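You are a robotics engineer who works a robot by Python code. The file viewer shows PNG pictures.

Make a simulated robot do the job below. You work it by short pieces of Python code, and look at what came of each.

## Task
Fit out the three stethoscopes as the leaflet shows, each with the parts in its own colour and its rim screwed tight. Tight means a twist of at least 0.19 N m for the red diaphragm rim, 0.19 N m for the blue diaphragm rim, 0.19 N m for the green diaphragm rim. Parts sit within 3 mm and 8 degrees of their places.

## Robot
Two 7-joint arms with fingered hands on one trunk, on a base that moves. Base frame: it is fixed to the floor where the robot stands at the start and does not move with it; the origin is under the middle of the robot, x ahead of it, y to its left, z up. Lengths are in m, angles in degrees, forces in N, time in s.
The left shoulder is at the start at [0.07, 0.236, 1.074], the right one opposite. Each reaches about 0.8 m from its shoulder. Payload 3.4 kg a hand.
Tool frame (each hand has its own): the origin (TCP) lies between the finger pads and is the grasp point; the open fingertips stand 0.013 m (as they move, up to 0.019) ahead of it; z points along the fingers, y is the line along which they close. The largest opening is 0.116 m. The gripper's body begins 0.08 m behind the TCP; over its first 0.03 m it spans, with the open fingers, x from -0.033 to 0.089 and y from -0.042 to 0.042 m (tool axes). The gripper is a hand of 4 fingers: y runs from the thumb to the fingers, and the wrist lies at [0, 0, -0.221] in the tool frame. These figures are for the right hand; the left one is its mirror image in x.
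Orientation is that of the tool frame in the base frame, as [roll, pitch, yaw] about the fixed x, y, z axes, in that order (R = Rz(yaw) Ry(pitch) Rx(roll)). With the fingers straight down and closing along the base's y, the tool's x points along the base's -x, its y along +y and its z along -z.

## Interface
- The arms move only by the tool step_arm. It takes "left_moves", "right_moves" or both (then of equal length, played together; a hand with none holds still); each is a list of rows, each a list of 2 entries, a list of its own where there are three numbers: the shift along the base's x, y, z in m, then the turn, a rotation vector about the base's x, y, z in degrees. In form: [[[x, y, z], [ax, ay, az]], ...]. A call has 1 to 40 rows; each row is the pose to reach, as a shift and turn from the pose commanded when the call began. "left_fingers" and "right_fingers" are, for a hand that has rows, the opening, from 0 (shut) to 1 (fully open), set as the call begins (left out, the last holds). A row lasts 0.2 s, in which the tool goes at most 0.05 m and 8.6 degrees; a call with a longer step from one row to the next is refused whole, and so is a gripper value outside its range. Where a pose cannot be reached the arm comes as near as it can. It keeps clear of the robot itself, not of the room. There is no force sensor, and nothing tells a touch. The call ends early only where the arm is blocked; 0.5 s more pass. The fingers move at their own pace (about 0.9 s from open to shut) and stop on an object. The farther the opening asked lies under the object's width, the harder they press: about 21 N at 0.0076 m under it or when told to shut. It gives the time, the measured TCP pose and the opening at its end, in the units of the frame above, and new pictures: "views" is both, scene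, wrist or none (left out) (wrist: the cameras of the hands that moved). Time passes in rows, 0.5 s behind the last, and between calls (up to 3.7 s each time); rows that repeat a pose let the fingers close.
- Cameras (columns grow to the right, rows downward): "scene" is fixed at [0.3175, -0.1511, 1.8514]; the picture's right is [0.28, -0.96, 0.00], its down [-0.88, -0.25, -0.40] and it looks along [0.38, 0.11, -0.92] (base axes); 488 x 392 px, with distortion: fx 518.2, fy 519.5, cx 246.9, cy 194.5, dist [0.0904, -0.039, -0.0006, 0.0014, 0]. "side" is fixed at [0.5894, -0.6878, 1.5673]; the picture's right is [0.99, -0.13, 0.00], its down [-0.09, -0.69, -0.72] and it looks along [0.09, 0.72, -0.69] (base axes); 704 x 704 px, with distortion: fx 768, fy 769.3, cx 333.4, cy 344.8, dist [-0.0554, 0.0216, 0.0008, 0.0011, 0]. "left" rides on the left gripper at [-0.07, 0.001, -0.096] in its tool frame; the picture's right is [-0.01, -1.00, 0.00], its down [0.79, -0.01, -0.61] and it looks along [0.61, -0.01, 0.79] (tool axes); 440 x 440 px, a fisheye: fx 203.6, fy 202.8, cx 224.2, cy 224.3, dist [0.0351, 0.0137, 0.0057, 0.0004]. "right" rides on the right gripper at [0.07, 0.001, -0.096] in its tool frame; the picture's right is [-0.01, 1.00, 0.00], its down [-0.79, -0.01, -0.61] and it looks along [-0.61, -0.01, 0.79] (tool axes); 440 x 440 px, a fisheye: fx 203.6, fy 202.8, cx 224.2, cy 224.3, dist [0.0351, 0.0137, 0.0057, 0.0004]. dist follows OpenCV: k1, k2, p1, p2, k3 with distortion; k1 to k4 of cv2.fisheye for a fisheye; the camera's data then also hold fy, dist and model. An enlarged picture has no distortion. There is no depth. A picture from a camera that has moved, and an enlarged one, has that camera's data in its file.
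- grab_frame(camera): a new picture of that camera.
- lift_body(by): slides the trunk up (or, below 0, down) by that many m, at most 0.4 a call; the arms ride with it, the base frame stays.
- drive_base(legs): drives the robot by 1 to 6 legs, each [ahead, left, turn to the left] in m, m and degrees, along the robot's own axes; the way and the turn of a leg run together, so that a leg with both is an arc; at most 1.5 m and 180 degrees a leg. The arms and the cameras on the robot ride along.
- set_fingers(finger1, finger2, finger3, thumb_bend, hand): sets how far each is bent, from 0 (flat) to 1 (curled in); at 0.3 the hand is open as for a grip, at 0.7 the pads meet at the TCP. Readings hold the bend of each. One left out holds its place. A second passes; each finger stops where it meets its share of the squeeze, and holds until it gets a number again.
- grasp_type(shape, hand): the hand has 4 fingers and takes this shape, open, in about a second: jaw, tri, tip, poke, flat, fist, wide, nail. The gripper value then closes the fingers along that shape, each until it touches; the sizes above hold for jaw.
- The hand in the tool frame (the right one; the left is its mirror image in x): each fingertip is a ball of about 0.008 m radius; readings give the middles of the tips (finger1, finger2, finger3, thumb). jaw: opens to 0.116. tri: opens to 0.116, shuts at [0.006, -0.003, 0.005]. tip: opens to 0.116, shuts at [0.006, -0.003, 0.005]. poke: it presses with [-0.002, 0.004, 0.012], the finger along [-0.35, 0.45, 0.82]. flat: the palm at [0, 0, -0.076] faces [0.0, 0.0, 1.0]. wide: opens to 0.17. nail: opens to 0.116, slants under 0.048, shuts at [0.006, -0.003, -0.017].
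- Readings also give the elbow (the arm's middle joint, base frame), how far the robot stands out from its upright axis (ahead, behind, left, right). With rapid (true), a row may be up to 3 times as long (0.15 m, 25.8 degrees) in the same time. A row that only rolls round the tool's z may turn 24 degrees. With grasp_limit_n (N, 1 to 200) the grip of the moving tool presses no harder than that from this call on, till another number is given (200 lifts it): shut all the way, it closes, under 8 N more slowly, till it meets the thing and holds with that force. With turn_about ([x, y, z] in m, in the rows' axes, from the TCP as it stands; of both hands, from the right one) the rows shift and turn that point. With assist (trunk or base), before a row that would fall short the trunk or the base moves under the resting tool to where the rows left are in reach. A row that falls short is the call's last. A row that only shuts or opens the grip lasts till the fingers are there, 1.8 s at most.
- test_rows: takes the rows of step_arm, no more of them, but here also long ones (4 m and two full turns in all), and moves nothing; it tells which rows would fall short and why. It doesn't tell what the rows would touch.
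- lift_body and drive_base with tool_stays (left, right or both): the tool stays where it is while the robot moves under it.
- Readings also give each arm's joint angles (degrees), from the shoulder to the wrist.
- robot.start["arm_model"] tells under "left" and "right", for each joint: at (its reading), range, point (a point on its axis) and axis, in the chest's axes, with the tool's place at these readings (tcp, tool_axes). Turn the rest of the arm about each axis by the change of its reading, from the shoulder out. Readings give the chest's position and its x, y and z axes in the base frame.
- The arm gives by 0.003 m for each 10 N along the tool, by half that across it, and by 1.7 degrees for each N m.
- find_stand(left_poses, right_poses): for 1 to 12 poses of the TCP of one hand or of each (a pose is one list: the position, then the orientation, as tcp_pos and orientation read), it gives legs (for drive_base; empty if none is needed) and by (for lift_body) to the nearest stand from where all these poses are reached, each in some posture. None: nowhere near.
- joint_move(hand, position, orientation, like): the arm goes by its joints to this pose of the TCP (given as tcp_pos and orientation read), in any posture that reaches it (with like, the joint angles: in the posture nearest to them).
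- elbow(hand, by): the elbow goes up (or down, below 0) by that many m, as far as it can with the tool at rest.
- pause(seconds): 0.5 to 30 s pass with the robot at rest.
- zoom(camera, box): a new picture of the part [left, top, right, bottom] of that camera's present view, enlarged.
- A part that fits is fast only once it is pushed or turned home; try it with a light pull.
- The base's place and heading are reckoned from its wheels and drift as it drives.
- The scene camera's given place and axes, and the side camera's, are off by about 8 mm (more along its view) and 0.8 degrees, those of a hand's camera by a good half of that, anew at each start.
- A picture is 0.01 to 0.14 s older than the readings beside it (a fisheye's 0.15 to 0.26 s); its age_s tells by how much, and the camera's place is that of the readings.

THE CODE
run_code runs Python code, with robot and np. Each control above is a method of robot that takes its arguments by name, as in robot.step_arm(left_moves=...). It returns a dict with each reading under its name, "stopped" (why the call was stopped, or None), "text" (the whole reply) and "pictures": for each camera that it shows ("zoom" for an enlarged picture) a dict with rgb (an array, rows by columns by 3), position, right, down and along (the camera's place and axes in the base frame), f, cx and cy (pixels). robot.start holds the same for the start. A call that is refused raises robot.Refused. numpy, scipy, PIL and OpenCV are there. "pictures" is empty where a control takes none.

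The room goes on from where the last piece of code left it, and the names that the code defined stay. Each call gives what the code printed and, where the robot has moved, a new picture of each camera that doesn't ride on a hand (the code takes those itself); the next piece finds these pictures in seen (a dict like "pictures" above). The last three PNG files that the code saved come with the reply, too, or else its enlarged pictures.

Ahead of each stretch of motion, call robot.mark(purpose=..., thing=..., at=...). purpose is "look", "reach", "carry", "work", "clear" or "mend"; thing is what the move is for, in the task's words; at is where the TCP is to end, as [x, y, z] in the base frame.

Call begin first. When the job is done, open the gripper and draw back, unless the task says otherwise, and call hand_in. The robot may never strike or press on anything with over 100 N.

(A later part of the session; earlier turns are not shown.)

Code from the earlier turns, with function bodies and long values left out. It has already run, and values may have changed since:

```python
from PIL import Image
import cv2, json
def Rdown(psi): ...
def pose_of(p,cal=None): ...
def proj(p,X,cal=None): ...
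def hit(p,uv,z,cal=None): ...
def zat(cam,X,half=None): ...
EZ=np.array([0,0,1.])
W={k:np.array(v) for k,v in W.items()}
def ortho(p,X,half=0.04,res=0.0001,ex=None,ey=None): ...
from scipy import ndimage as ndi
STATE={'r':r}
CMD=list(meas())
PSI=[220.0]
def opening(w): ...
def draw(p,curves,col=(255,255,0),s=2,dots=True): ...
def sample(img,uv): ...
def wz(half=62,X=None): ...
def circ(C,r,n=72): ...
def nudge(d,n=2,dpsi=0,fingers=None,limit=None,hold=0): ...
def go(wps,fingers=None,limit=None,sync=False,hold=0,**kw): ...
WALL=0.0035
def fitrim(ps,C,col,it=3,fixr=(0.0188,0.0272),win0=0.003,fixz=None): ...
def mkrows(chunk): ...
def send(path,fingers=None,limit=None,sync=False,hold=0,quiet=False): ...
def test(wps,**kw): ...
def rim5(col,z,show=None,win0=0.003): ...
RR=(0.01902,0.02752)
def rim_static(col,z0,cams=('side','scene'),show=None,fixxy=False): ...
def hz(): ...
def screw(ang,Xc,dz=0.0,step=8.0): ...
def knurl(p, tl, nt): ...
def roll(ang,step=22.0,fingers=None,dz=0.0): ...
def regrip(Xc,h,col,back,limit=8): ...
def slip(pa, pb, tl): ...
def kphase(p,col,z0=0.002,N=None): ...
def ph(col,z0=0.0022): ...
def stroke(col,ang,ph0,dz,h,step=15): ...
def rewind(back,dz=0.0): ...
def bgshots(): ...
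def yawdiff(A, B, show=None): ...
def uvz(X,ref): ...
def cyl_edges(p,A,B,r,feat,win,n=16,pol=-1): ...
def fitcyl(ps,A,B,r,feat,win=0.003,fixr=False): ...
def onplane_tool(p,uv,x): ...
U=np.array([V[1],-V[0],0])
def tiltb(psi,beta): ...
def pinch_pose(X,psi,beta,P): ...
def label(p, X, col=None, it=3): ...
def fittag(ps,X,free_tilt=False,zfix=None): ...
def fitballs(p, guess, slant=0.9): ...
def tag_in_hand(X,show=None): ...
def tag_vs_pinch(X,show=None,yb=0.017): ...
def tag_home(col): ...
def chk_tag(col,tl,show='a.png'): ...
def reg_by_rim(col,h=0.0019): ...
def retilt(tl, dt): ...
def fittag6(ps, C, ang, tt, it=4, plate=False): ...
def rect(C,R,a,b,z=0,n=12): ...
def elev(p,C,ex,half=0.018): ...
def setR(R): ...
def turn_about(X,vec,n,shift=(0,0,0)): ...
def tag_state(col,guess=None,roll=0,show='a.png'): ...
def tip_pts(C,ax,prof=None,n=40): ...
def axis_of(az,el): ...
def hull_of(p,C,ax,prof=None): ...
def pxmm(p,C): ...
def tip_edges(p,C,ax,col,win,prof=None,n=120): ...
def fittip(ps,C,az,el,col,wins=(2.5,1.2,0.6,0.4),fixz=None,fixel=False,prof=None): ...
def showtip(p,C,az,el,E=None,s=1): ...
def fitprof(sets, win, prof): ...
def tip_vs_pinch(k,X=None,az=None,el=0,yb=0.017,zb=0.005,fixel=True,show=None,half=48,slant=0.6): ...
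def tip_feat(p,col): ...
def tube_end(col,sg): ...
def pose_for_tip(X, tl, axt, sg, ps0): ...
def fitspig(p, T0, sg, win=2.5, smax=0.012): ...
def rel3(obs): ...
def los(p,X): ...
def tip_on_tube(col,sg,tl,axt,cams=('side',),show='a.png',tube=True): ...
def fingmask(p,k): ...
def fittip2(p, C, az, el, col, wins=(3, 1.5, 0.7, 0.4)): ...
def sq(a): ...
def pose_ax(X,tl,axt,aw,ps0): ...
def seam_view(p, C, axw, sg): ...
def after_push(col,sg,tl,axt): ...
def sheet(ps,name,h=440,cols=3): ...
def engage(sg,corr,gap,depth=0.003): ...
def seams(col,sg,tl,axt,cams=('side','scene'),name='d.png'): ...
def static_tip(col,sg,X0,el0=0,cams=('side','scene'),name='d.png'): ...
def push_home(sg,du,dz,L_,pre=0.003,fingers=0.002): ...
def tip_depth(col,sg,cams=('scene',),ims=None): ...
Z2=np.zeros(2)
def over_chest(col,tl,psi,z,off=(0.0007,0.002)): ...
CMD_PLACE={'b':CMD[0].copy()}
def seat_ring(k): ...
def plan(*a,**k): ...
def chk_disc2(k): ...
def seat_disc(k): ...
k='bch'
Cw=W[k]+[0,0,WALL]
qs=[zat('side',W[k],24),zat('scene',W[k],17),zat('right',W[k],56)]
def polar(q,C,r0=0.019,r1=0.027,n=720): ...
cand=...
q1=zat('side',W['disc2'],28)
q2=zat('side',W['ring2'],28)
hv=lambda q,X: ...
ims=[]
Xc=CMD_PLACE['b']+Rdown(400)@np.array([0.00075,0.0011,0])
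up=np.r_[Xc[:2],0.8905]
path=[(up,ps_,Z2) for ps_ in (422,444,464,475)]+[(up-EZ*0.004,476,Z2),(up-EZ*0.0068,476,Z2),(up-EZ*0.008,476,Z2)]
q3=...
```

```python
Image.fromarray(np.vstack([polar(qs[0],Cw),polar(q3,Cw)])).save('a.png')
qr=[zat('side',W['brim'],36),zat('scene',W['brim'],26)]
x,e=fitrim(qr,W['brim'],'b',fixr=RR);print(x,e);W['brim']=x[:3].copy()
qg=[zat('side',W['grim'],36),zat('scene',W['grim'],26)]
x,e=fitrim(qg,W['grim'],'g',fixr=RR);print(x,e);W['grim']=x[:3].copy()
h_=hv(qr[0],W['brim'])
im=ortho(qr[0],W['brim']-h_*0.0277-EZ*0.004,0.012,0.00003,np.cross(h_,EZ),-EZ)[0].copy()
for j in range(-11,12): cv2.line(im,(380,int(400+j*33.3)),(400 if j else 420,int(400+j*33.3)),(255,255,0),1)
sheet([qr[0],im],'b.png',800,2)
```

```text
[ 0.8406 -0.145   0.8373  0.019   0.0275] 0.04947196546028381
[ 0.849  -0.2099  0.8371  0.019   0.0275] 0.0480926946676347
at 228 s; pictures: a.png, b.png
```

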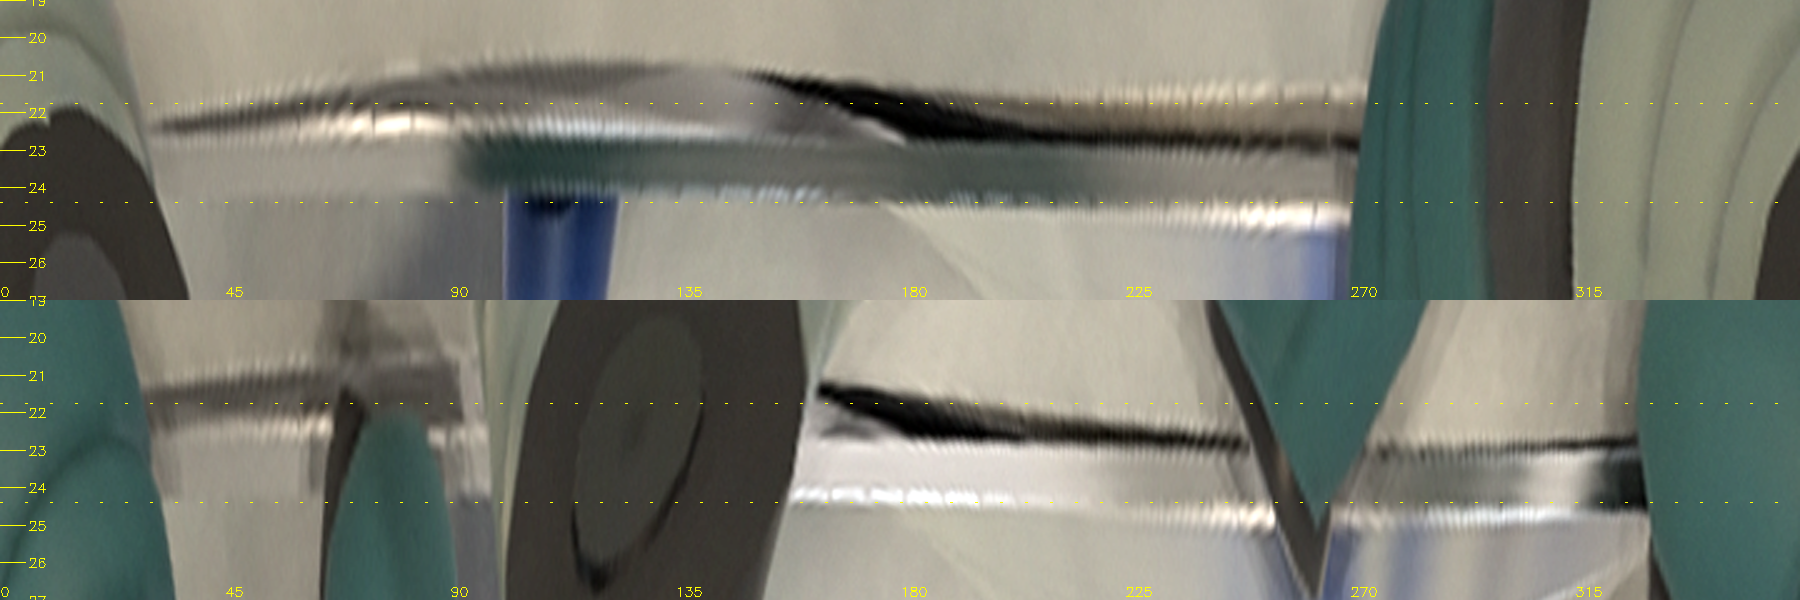

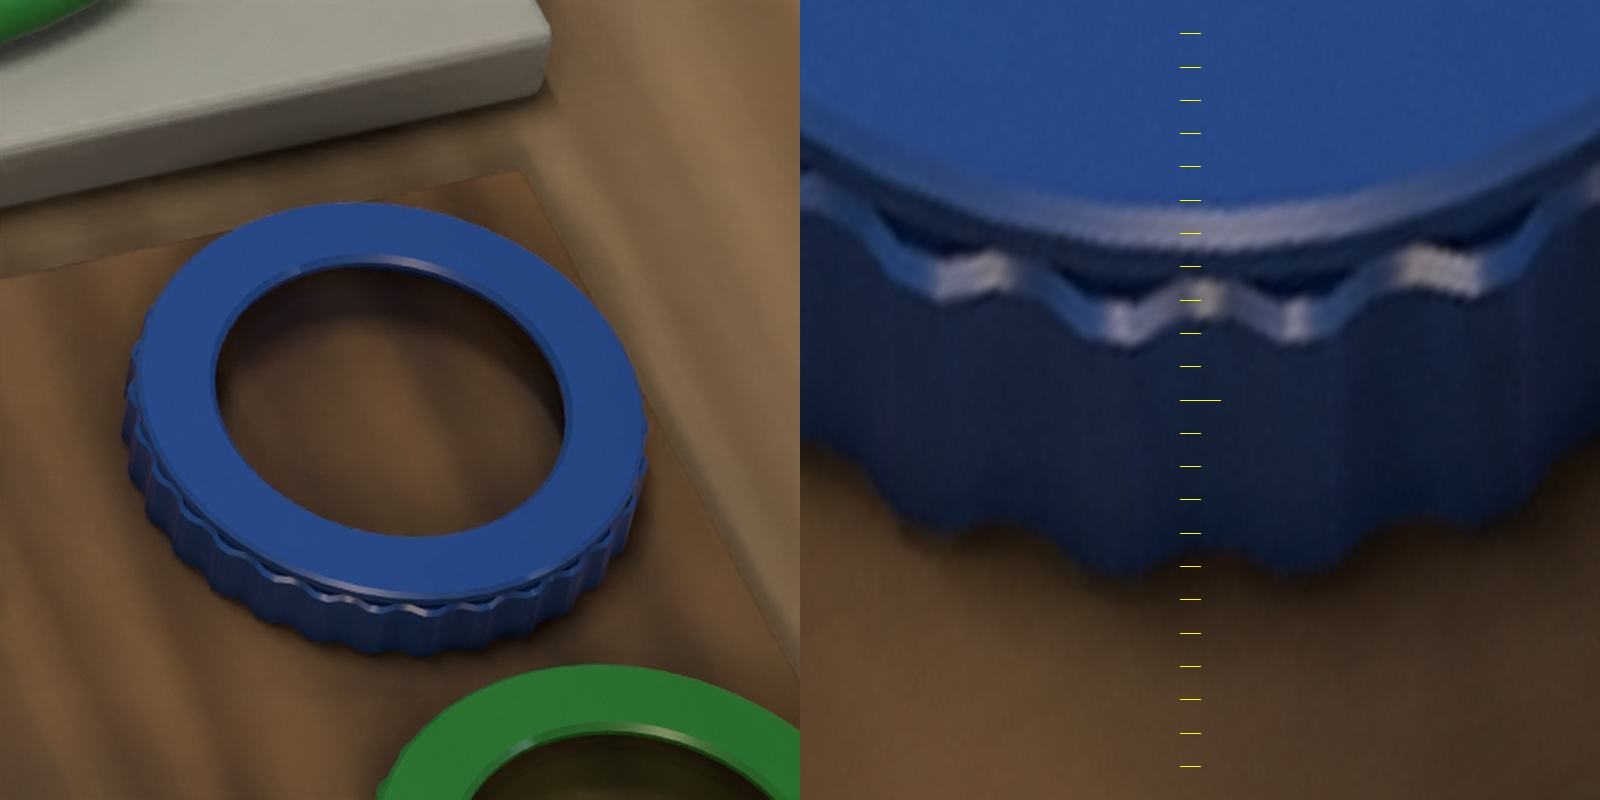

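```python
wg=(np.r_[W['brim'][:2]+[0.001,0.001],0.8455],457.3,Z2)
robot.mark(purpose="reach",thing="blue diaphragm rim",at=[float(wg[0][0]),float(wg[0][1]),0.842])
send([(CMD[0]+EZ*0.008,PSI[0],Z2)],quiet=True,limit=5)
wps=[(np.r_[CMD[0][:2]+[0,-0.004],0.915],PSI[0]-1,Z2),(np.r_[wg[0][:2],0.912],457.3,Z2),wg]
if test(wps,vend=0.008):
    go(wps,fingers=opening(0.055),vend=0.008)
    p,C2,tl,nt=rim5('b',0.007,'a.png');print(np.array(STATE['r']['right_fingertips'])*1000)
    ims=[zat('scene',W['bch'],24)];sheet(ims,'b.png',600,1)
```

```text
13 every row is in reach
t 231.7 tcp [ 0.8395 -0.1455  0.8432] err mm [-2.1 -1.5 -2.3] rot [ 0.2   0.02 -0.3 ] w 0.0545 q [  45.   74.  -83.   66.  -85.   52. -158.] elb [ 0.61 -0.24  1.25]
rim tool [0.48 1.72 8.61] normal in tool (deg) [ 1. -0.] res 0.00
[[ 19.2  35.6   5.2]
 [-18.7  35.3   4.8]
 [-19.4 -35.1   4.5]
 [ 18.5 -34.7   5. ]]
at 232 s; pictures: scene, side, a.png, b.png
```

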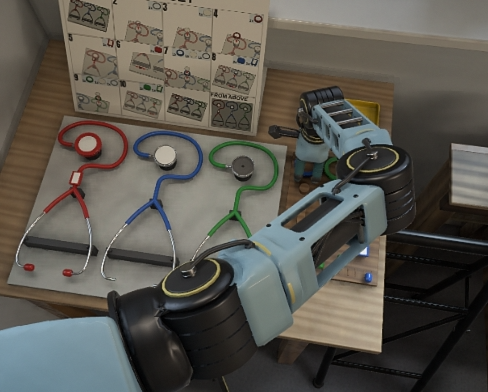

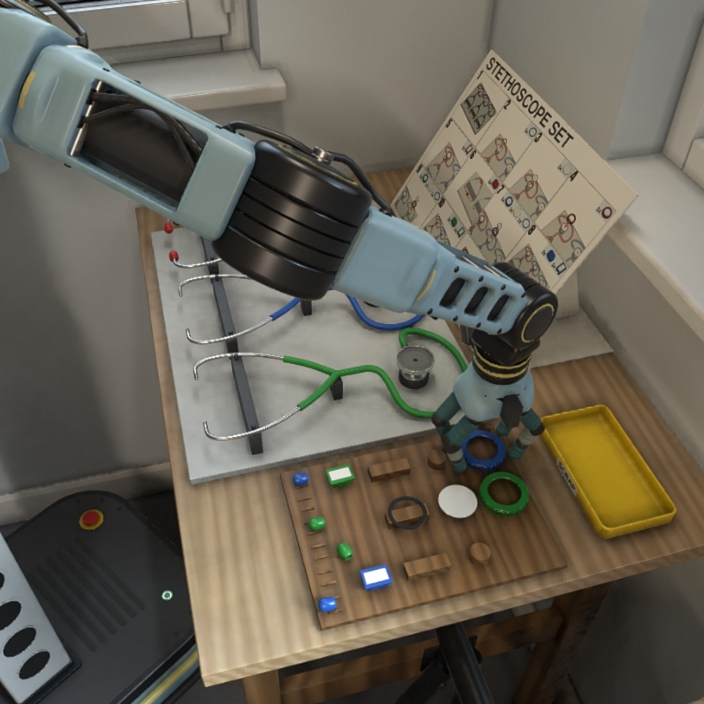

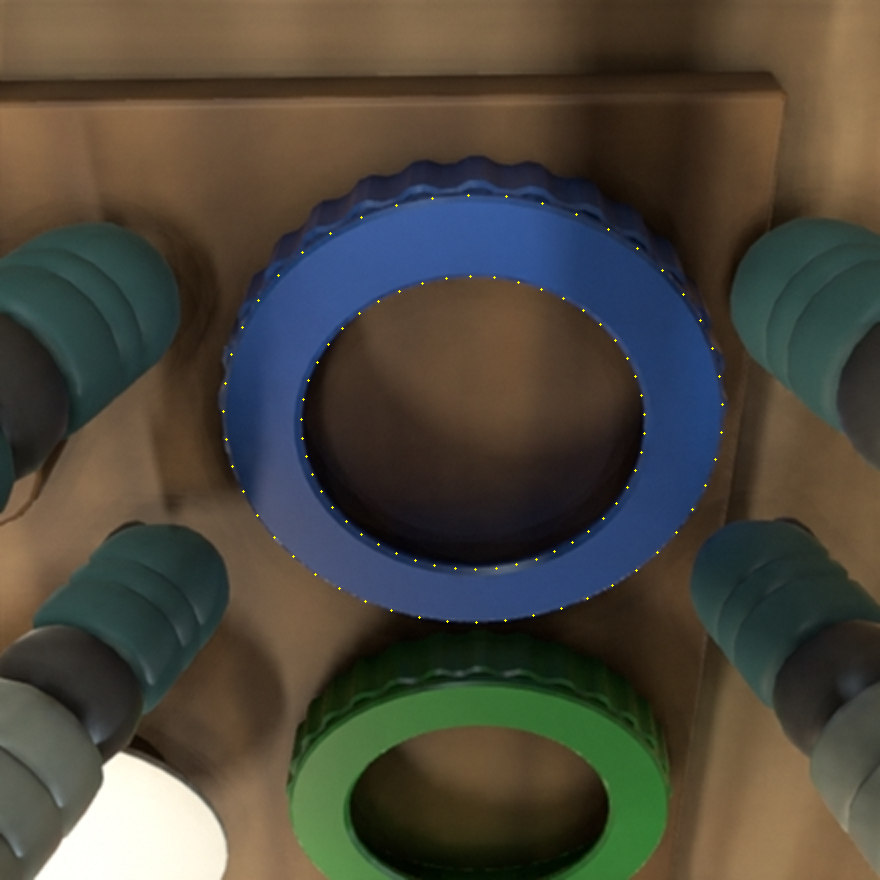

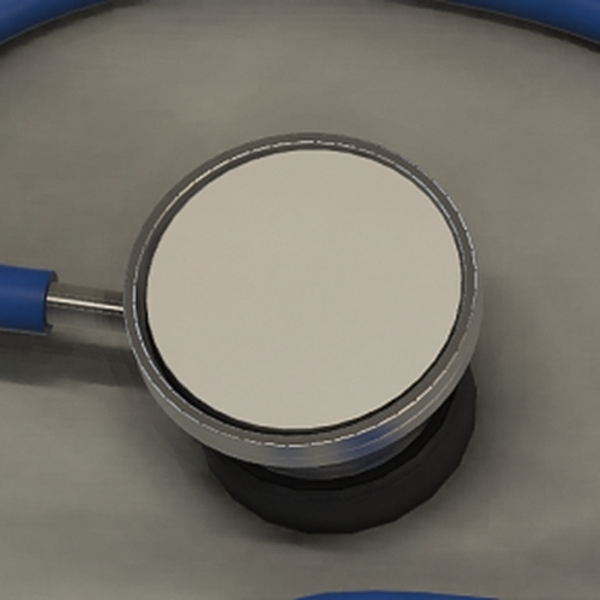

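```python
E_=hit(p,np.array([[770/2,200/2],[722/2,540/2]]),C2[2]-0.009);print(uvz(E_[0],C2),uvz(E_[1],C2))
dv=CMD[1]@np.array([0.0006,0.0016,0]);p0=CMD[0].copy()
send([(p0+dv-EZ*0.001,PSI[0]),(p0+dv-EZ*0.003,PSI[0]),(p0+dv-EZ*0.0042,PSI[0])],fingers=opening(0.047))
p,C2,tl,nt=rim5('b',0.004,'a.png');print(np.array(STATE['r']['right_fingertips'])*1000)
```

```text
[31.6163 23.1479 -9.    ] [ 32.009  -22.3615  -9.    ]
t 232.6 tcp [ 0.8437 -0.1457  0.8419] err mm [ 0.6 -2.5  0.6] rot [ 0.1   0.01 -0.3 ] w 0.0473 q [  50.   74.  -89.   65.  -83.   51. -158.] elb [ 0.62 -0.24  1.25]
rim tool [-0.34 -0.03  4.84] normal in tool (deg) [ 0.9 -0.1] res 0.00
[[ 19.1  32.2   5.4]
 [-18.9  33.    4.7]
 [-19.1 -31.7   5.1]
 [ 19.9 -32.    4.6]]
at 233 s; pictures: scene, side, a.png
```

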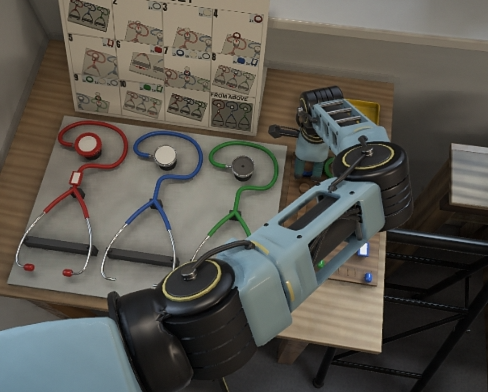

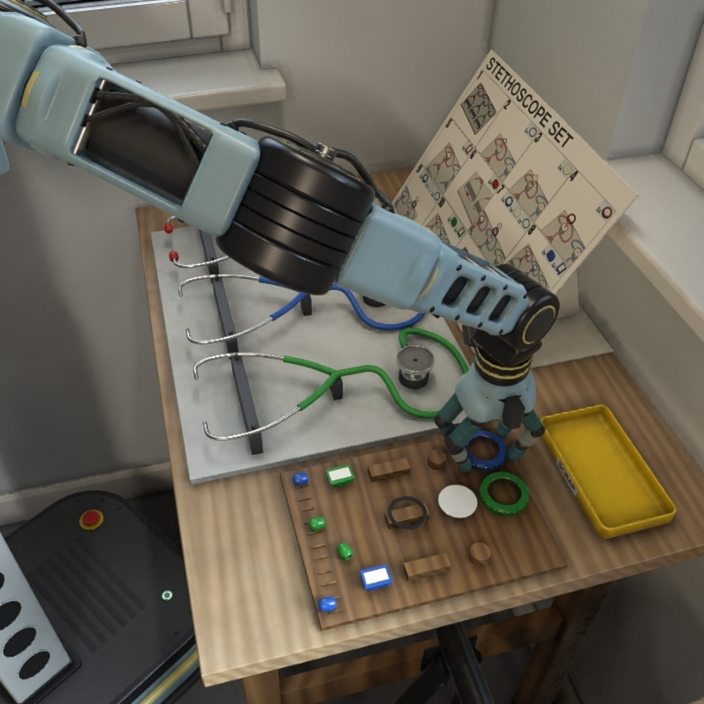

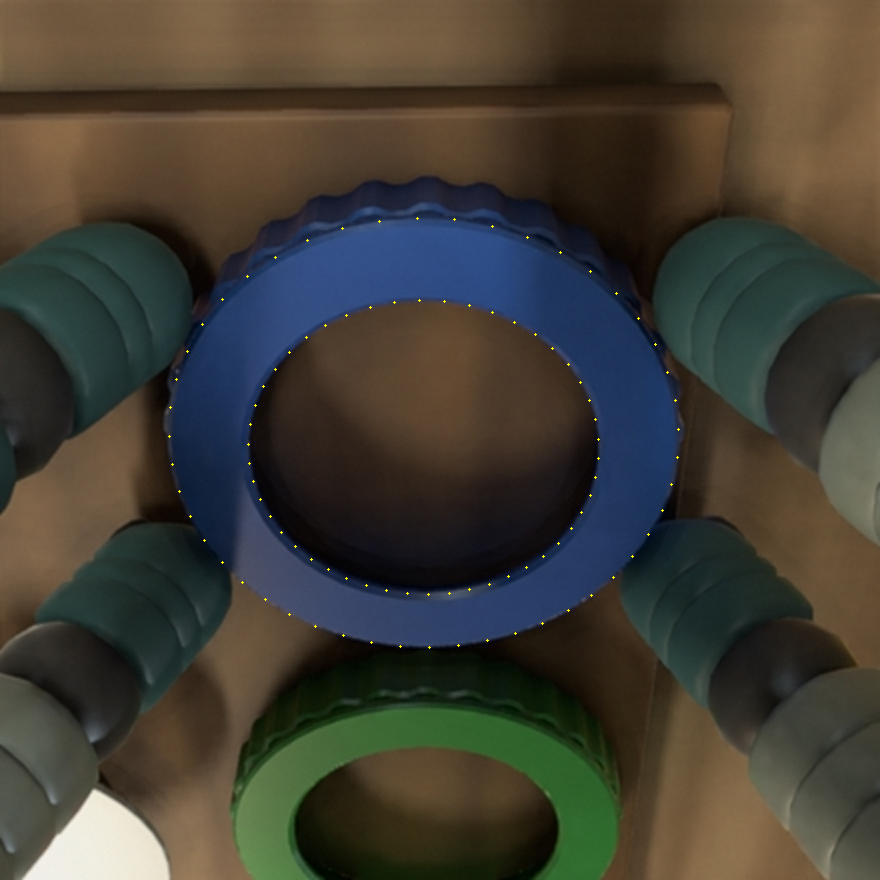

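```python
nudge(U*0.001,1,fingers=0.0,limit=3,hold=2)
p,C2,tl,nt=rim5('b',0.0045);print(np.array(STATE['r']['right_fingertips'])*1000)
robot.mark(purpose="carry",thing="blue diaphragm rim",at=[float(v) for v in W['bch']+[0,0,0.012]])
nudge(EZ*0.0065,3,limit=1.5)
p,C2,tl,nt=rim5('b',0.005,'a.png');print(C2,np.array(STATE['r']['right_fingertips'])*1000)
```

```text
t 233.6 tcp [ 0.8442 -0.1452  0.8418] err mm [ 0.1 -2.1  0.5] rot [-0.01  0.1  -0.3 ] w 0.042 q [  50.   74.  -89.   65.  -83.   51. -158.] elb [ 0.62 -0.23  1.25]
rim tool [-0.57 -0.01  4.99] normal in tool (deg) [ 1.  -0.2] res 0.01
[[ 18.3  28.4   4.7]
 [-19.   28.8   4.2]
 [-19.7 -28.9   6.2]
 [ 19.1 -29.2   4.3]]
t 234.8 tcp [ 0.8428 -0.1445  0.8482] err mm [-1.3 -1.4  0.4] rot [ 0.21 -0.07 -0.3 ] w 0.0424 q [  50.   75.  -89.   66.  -84.   51. -158.] elb [ 0.62 -0.24  1.26]
rim tool [-0.59  0.01  5.21] normal in tool (deg) [1.6 0.1] res 0.04
[ 0.8438 -0.1455  0.8412] [[ 19.5  28.8   4.4]
 [-19.   28.8   4.2]
 [-19.1 -29.6   4.4]
 [ 18.8 -29.1   4.6]]
at 235 s; pictures: scene, side, a.png
```

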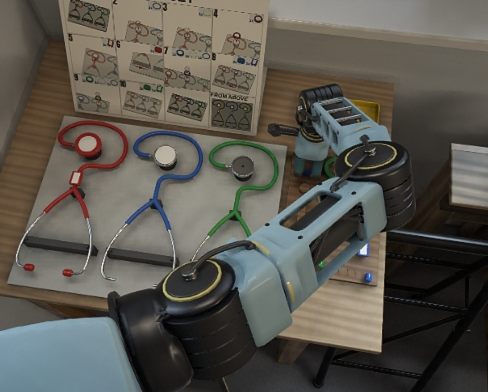

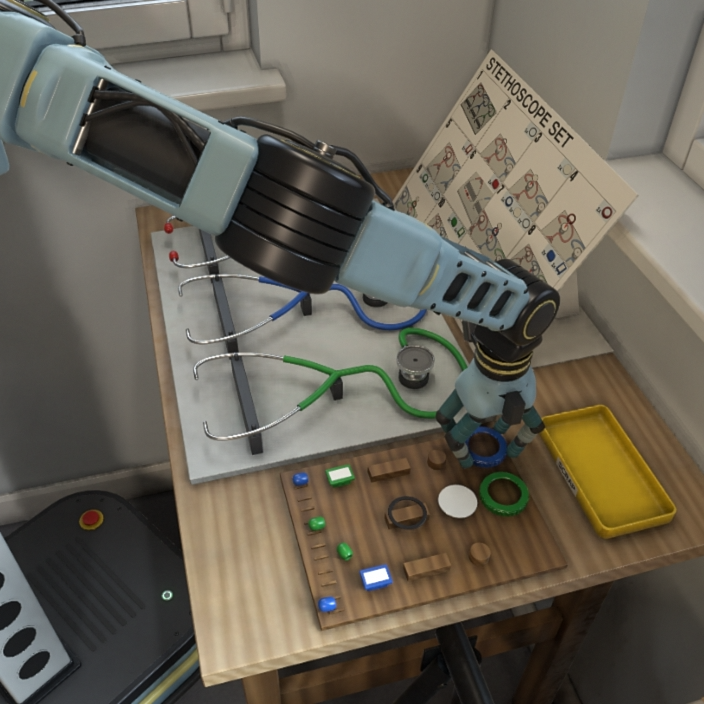

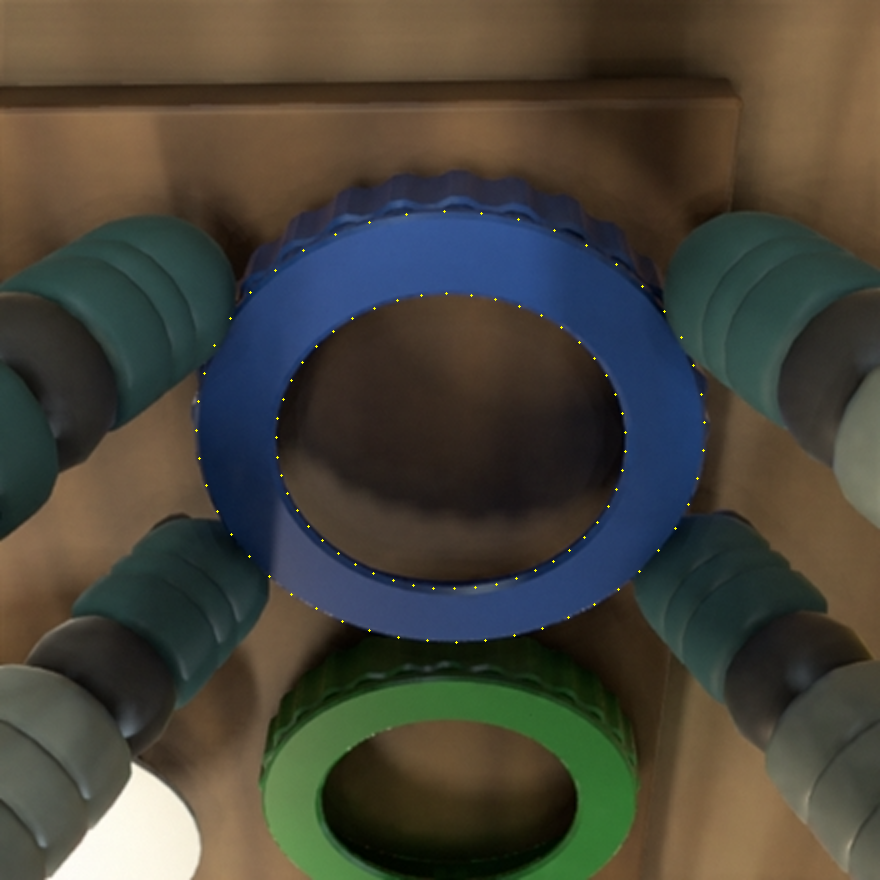

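```python
nudge(EZ*0.010,3)
p,C2,tl,nt=rim5('b',0.0055,'a.png');print(C2,np.array(STATE['r']['right_fingertips'])*1000)
```

```text
t 235.9 tcp [ 0.8421 -0.144   0.8578] err mm [-2.  -0.9  0. ] rot [ 0.12 -0.19 -0.3 ] w 0.0417 q [  51.   76.  -88.   69.  -85.   52. -156.] elb [ 0.62 -0.24  1.26]
rim tool [-0.34  0.17  5.03] normal in tool (deg) [ 1.  -0.4] res 0.04
[ 0.8415 -0.1441  0.8521] [[ 19.1  30.5   5. ]
 [-18.7  29.8   4.3]
 [-19.1 -29.6   4.4]
 [ 18.8 -29.1   4.6]]
at 236 s; pictures: scene, side, a.png
```

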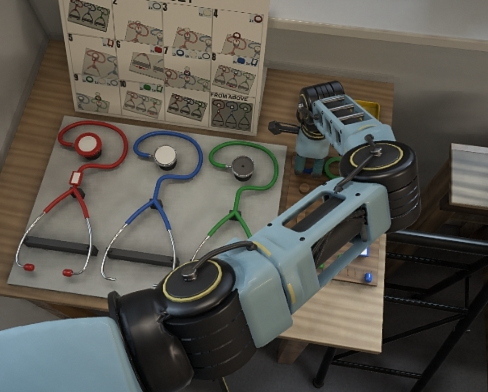

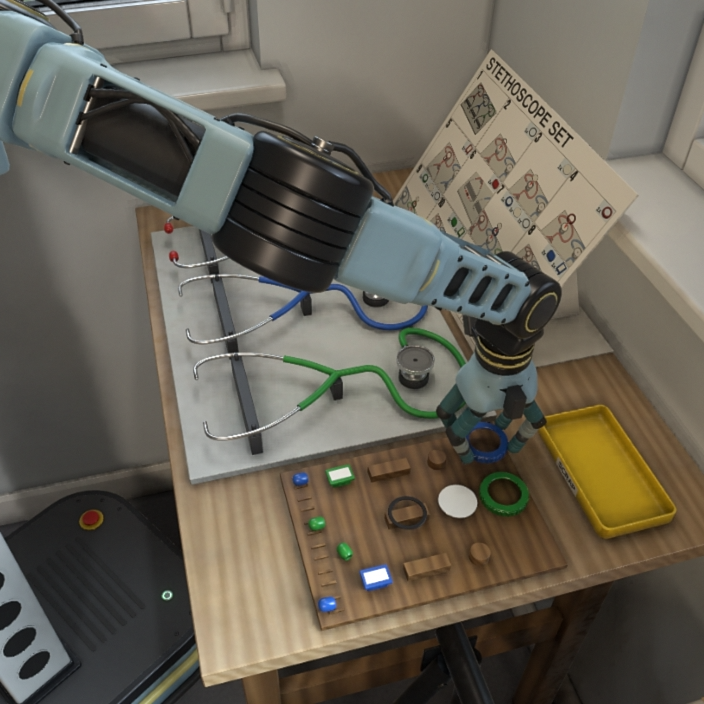

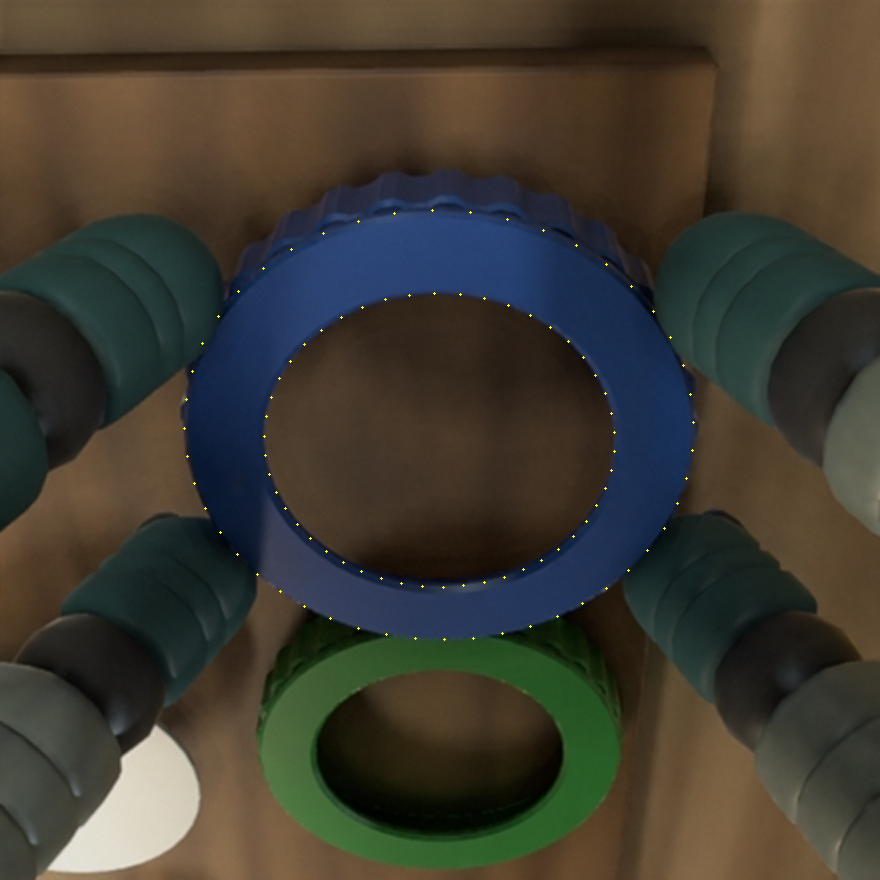

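```python
print([ (j['range']) for j in robot.start['arm_model']['right']['joints']] if 'joints' in robot.start['arm_model']['right'] else robot.start['arm_model']['right'])
Xc=CMD_PLACE['b']+Rdown(400)@np.array([0.00075,0.0011,0])+[0.0003,0.0003,0]
X=Xc-Rdown(490)@np.array([0.0,0.0001,0]);X[2]=0.887;wp=(X,490,Z2)
wps=[(np.r_[CMD[0][:2]+[-0.008,0.012],0.915],PSI[0],Z2),(np.r_[wp[0][:2],0.915],490,Z2),wp]
if test(wps,vend=0.006):
    go(wps,vend=0.006)
    p,C2,tl,nt=rim5('b',0.005,'a.png');d,pp_=rim_static('b',0.0115,show='b.png')
```

```text
{'at': [-1.38, 139.11, 19.28, 104.05, -38.75, 90.16, 113.63], 'range': [[-66.0, 170.0], [-23.0, 147.0], [-147.0, 147.0], [2.0, 144.0], [-164.0, 164.0], [-115.0, 115.0], [-172.0, 172.0]], 'point': [[0.0674, -0.1682, 0.0004], [0.0674, -0.2351, 0.0005], [0.0687, -0.2887, 0.0625], [0.0991, -0.4067, 0.213], [0.1951, -0.3842, 0.2359], [0.3841, -0.3015, 0.2372], [0.3843, -0.3015, 0.1822]], 'axis': [[0.0, -1.0, 0.001], [-0.9998, 0.0, 0.0216], [0.0164, -0.6539, 0.7564], [-0.3167, 0.7142, 0.6242], [0.916, 0.401, 0.006], [-0.401, 0.9161, -0.0021], [0.0038, -0.0006, -1.0]], 'slides': [False, False, False, False, False, False, False], 'tcp': [0.385, -0.3016, 0.0158], 'tool_axes': [[-1.0, -0.0001, -0.0038], [-0.0001, 1.0, -0.0006], [0.0038, -0.0006, -1.0]]}
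14 every row is in reach
t 239.0 tcp [0.7621 0.1494 0.8873] err mm [-1.5 -3.5  0.3] rot [ 0.28 -0.02 -0.  ] w 0.0414 q [  62.   47.  -87.   78. -105.   69. -147.] elb [ 0.65 -0.11  1.22]
rim tool [-0.19  0.26  5.48] normal in tool (deg) [ 0.9 -0.3] res 0.05
rim over wall top [ 0.06 -2.01 12.67] r [19.31 27.26] res 0.05 | side only, if centred: h=11.10 lat 0.51
at 239 s; pictures: scene, side, a.png, b.png
```

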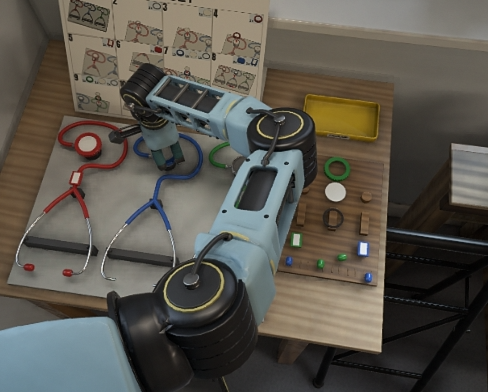

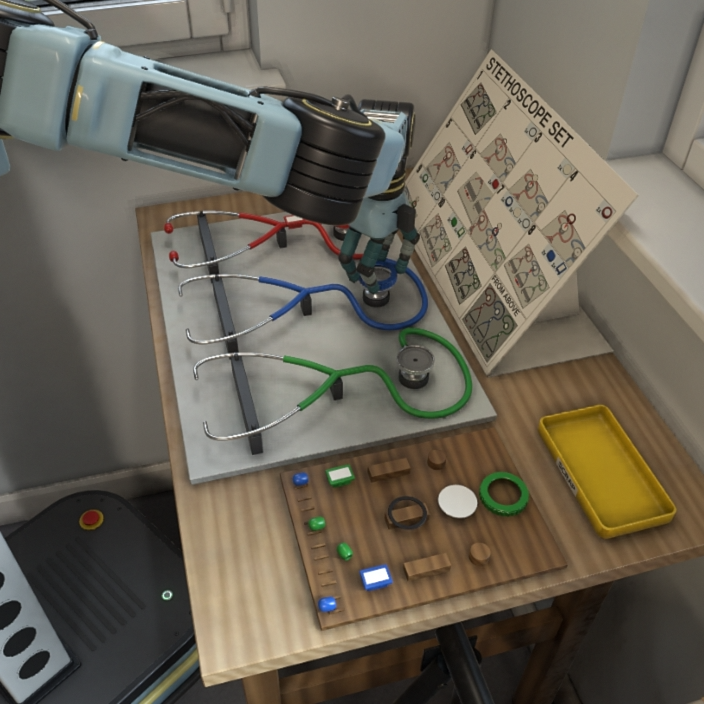

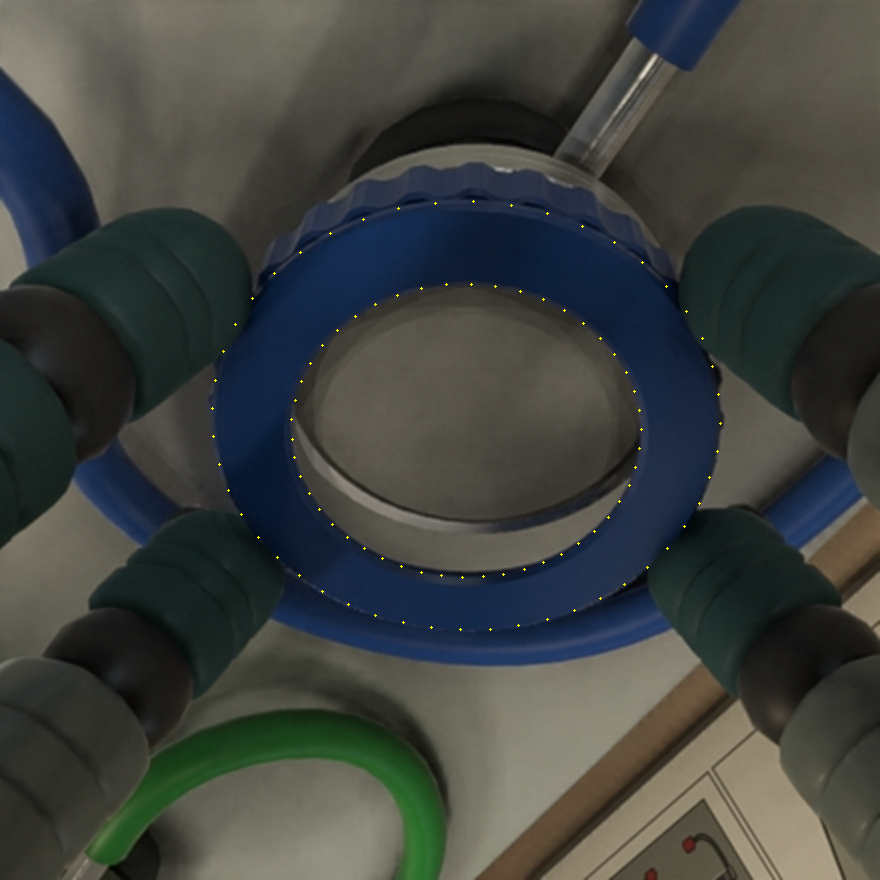

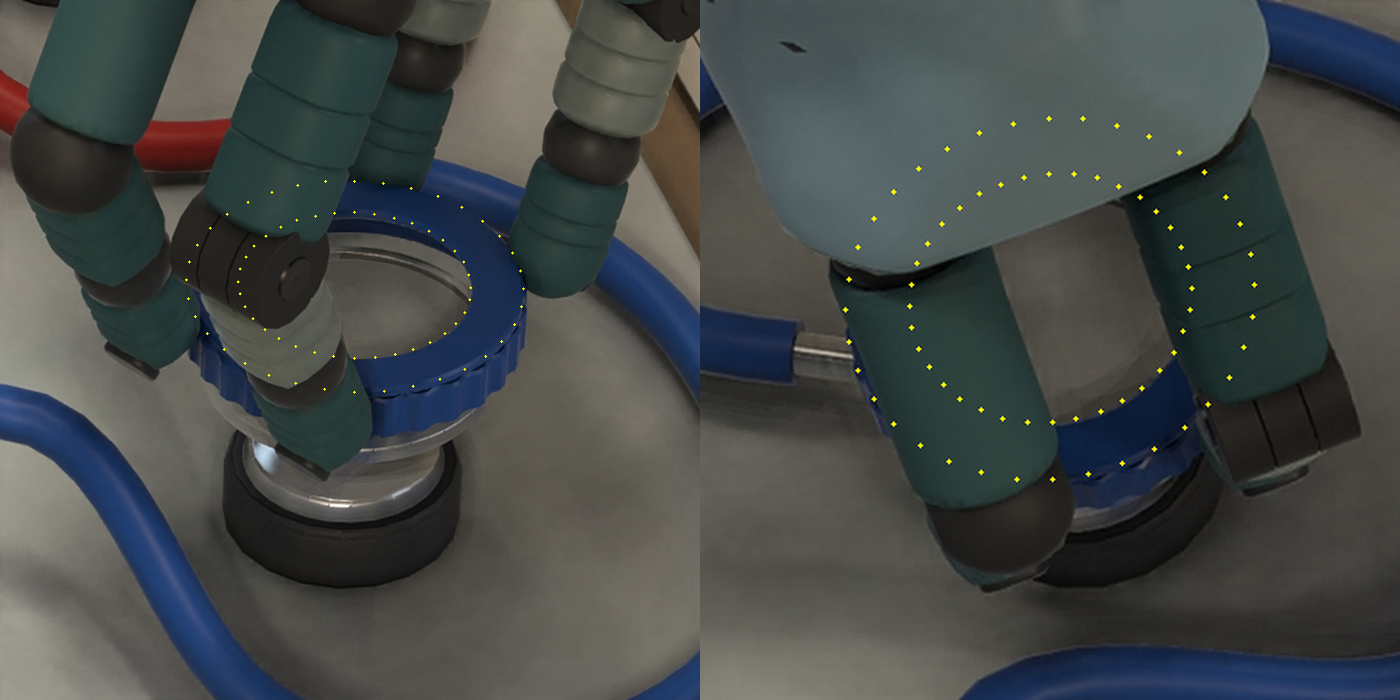

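```python
def rim_vs_wall(col,h0,z0=0.005,show='a.png'):
    p,C2,tl,nt=rim5(col,z0);k=col+'ch';ps=zat('side',W[k],40)
    xs,e=fitrim([ps],W[k]+[0,0,WALL+h0],col,fixr=None,fixz=W[k][2]+WALL+h0,win0=0.004);obs=[(los(ps,xs[:3]),xs[:3]-(W[k]+[0,0,WALL]+[0,-0.0002,0]),1)]
    # the wall's far outer edge, seen through the hole
    o=pose_of(p)[0];Cw=C2-EZ*h0;az=np.degrees(np.arctan2(o[1]-Cw[1],o[0]-Cw[0]))+180;th=np.radians(az+np.linspace(-1,1,41)*(42 if h0>0.009 else 25));N=np.c_[np.cos(th),np.sin(th),0*th]
    g=p['rgb'].astype(float).mean(2);gs=ndi.gaussian_gradient_magnitude(g,0.9);best=None;e1=N[20];e2=np.cross(EZ,e1)
    A,B=np.meshgrid(np.arange(-3.5,3.5,0.08),np.arange(-2.5,2.5,0.08));D_=(A.ravel()[:,None]*e1+B.ravel()[:,None]*e2)/1000;sc_=0
    for r_,w in ((0.0244,1.0),(0.02275,0.5)):
        sc_=sc_+w*np.tanh(sample(gs,proj(p,(Cw+D_[:,None]+r_*N[None]).reshape(-1,3)).reshape(len(D_),-1,2))/6).mean(1)
    Cw=Cw+D_[sc_.argmax()];Xf=Cw+0.0244*e1
    obs.append((los(p,Xf),C2-Cw,1));x,rs=rel3(obs);print('rim - wall top',(x*1000).round(2),rs)
    if show: sheet([draw(p,[Cw+0.0244*N,circ(C2,RR[0],36)]),draw(ps,[circ(xs[:3],r_,36) for r_ in xs[3:]],s=1)],show,880,2)
    return x,tl
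x,tl=rim_vs_wall('b',0.0127)
```

```text
rim tool [-0.23  0.25  5.53] normal in tool (deg) [ 0.9 -0.2] res 0.05
rim - wall top [ 0.31 -1.83 12.8 ] [0.25, 0.25]
at 239 s; pictures: a.png
```

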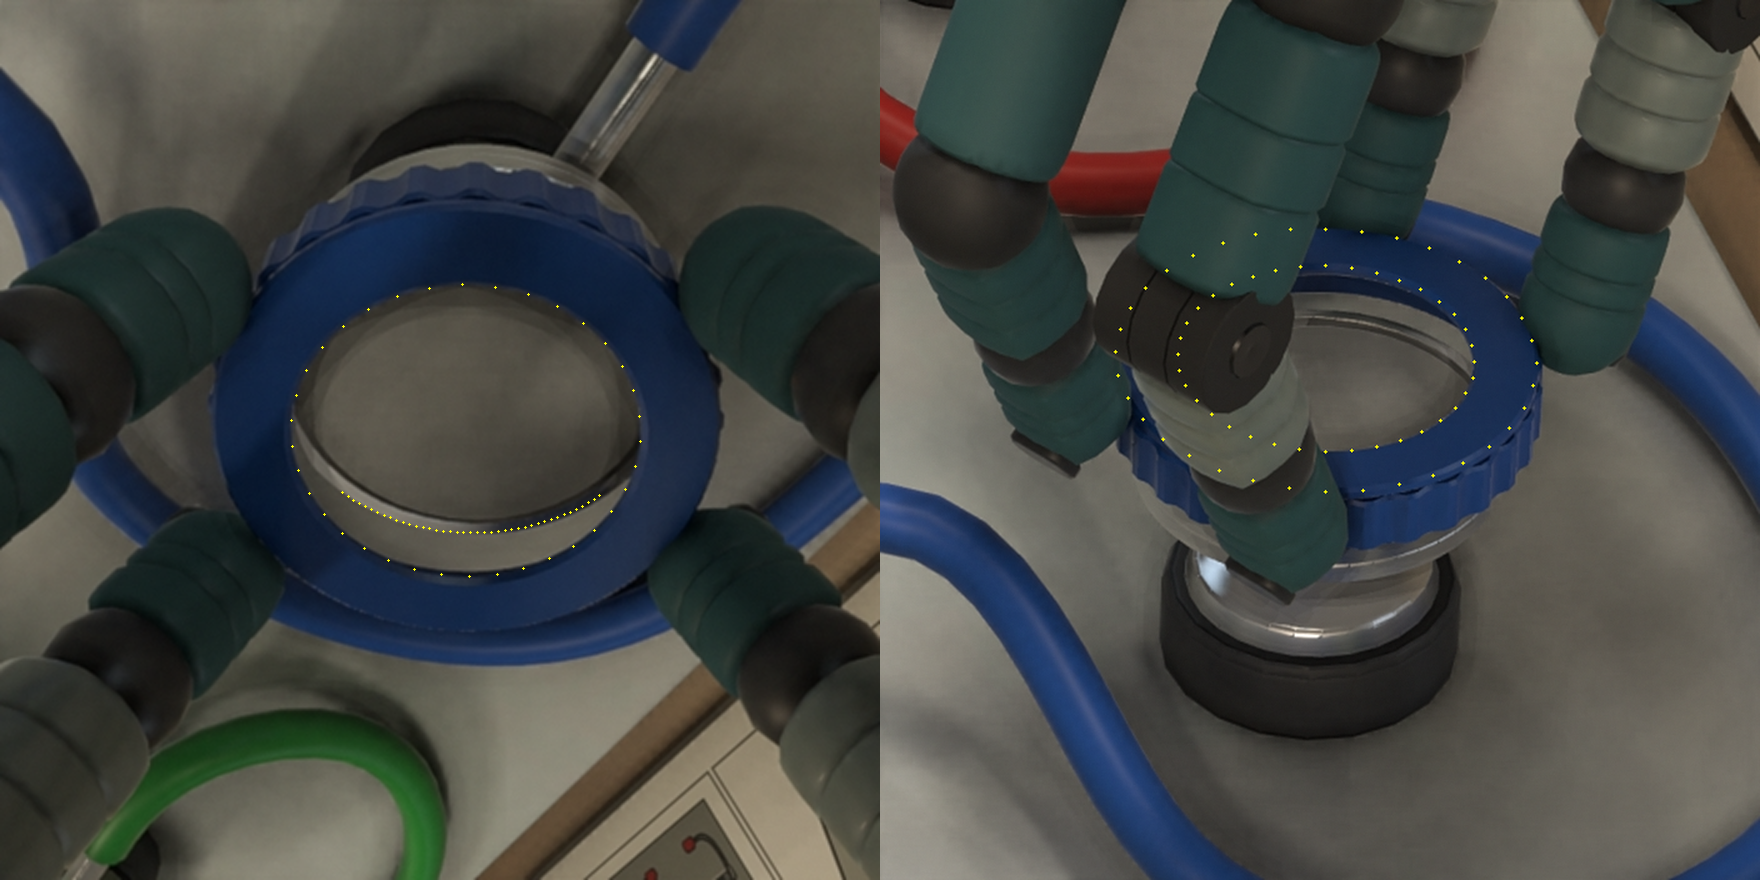

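```python
nudge([-0.0001,0.0012,-0.0025],2)
x,tl=rim_vs_wall('b',0.0095)
```

```text
t 239.8 tcp [0.7615 0.1526 0.8836] err mm [-2.  -1.5 -0.9] rot [ 0.28 -0.02 -0.  ] w 0.0414 q [  62.   47.  -87.   77. -105.   69. -147.] elb [ 0.65 -0.11  1.22]
rim tool [-0.22  0.26  5.48] normal in tool (deg) [ 1.1 -0.1] res 0.05
rim - wall top [-0.52 -1.57 10.78] [0.03, 0.03]
at 240 s; pictures: scene, side, a.png
```

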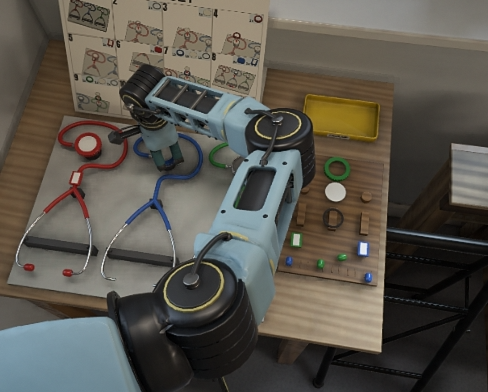

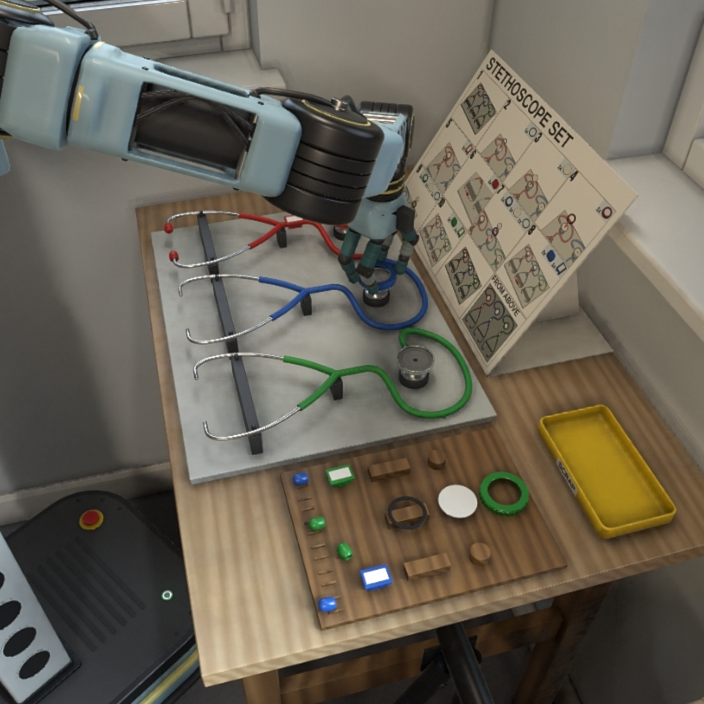

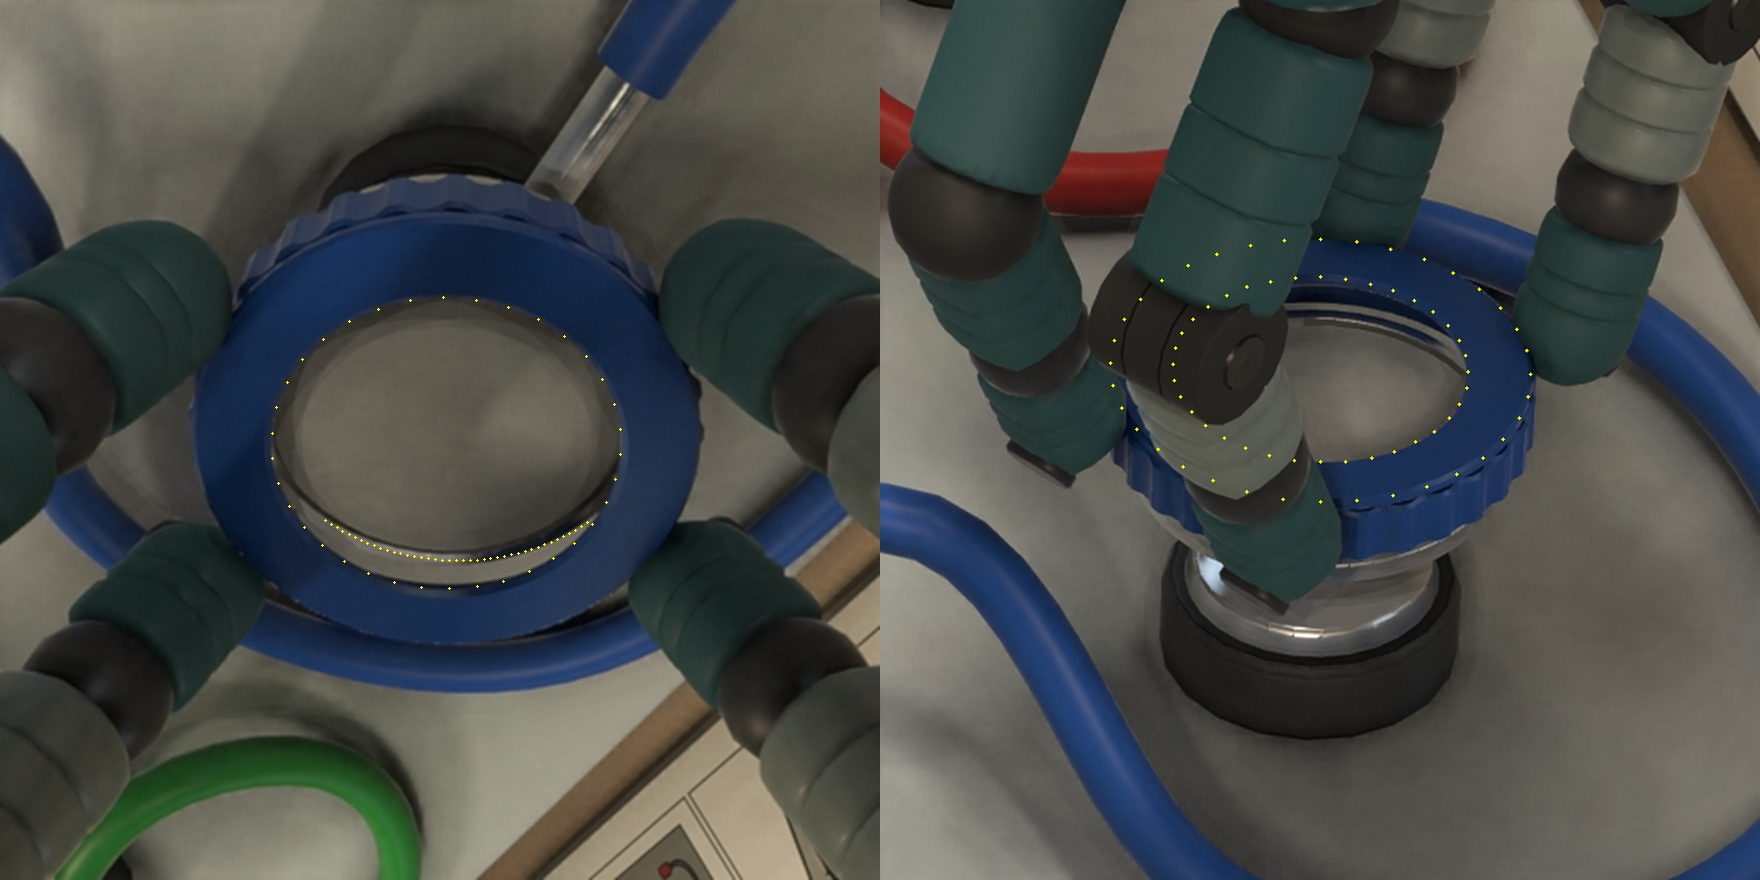

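```python
p0=CMD[0].copy();dv=np.array([0.0006,0.0014,-0.0013])
send([(p0+dv*[1,1,0.6],PSI[0]),(p0+dv,PSI[0])])
x,tl=rim_vs_wall('b',0.0092)
```

```text
t 240.5 tcp [0.7626 0.1534 0.8826] err mm [-1.5 -2.1 -0.6] rot [ 0.22  0.05 -0.  ] w 0.0413 q [  62.   46.  -87.   76. -105.   69. -147.] elb [ 0.65 -0.11  1.22]
rim tool [-0.43 -0.    5.63] normal in tool (deg) [3.1 1.2] res 0.04
rim - wall top [0.53 1.26 7.96] [0.68, 0.68]
at 241 s; pictures: scene, side, a.png
```

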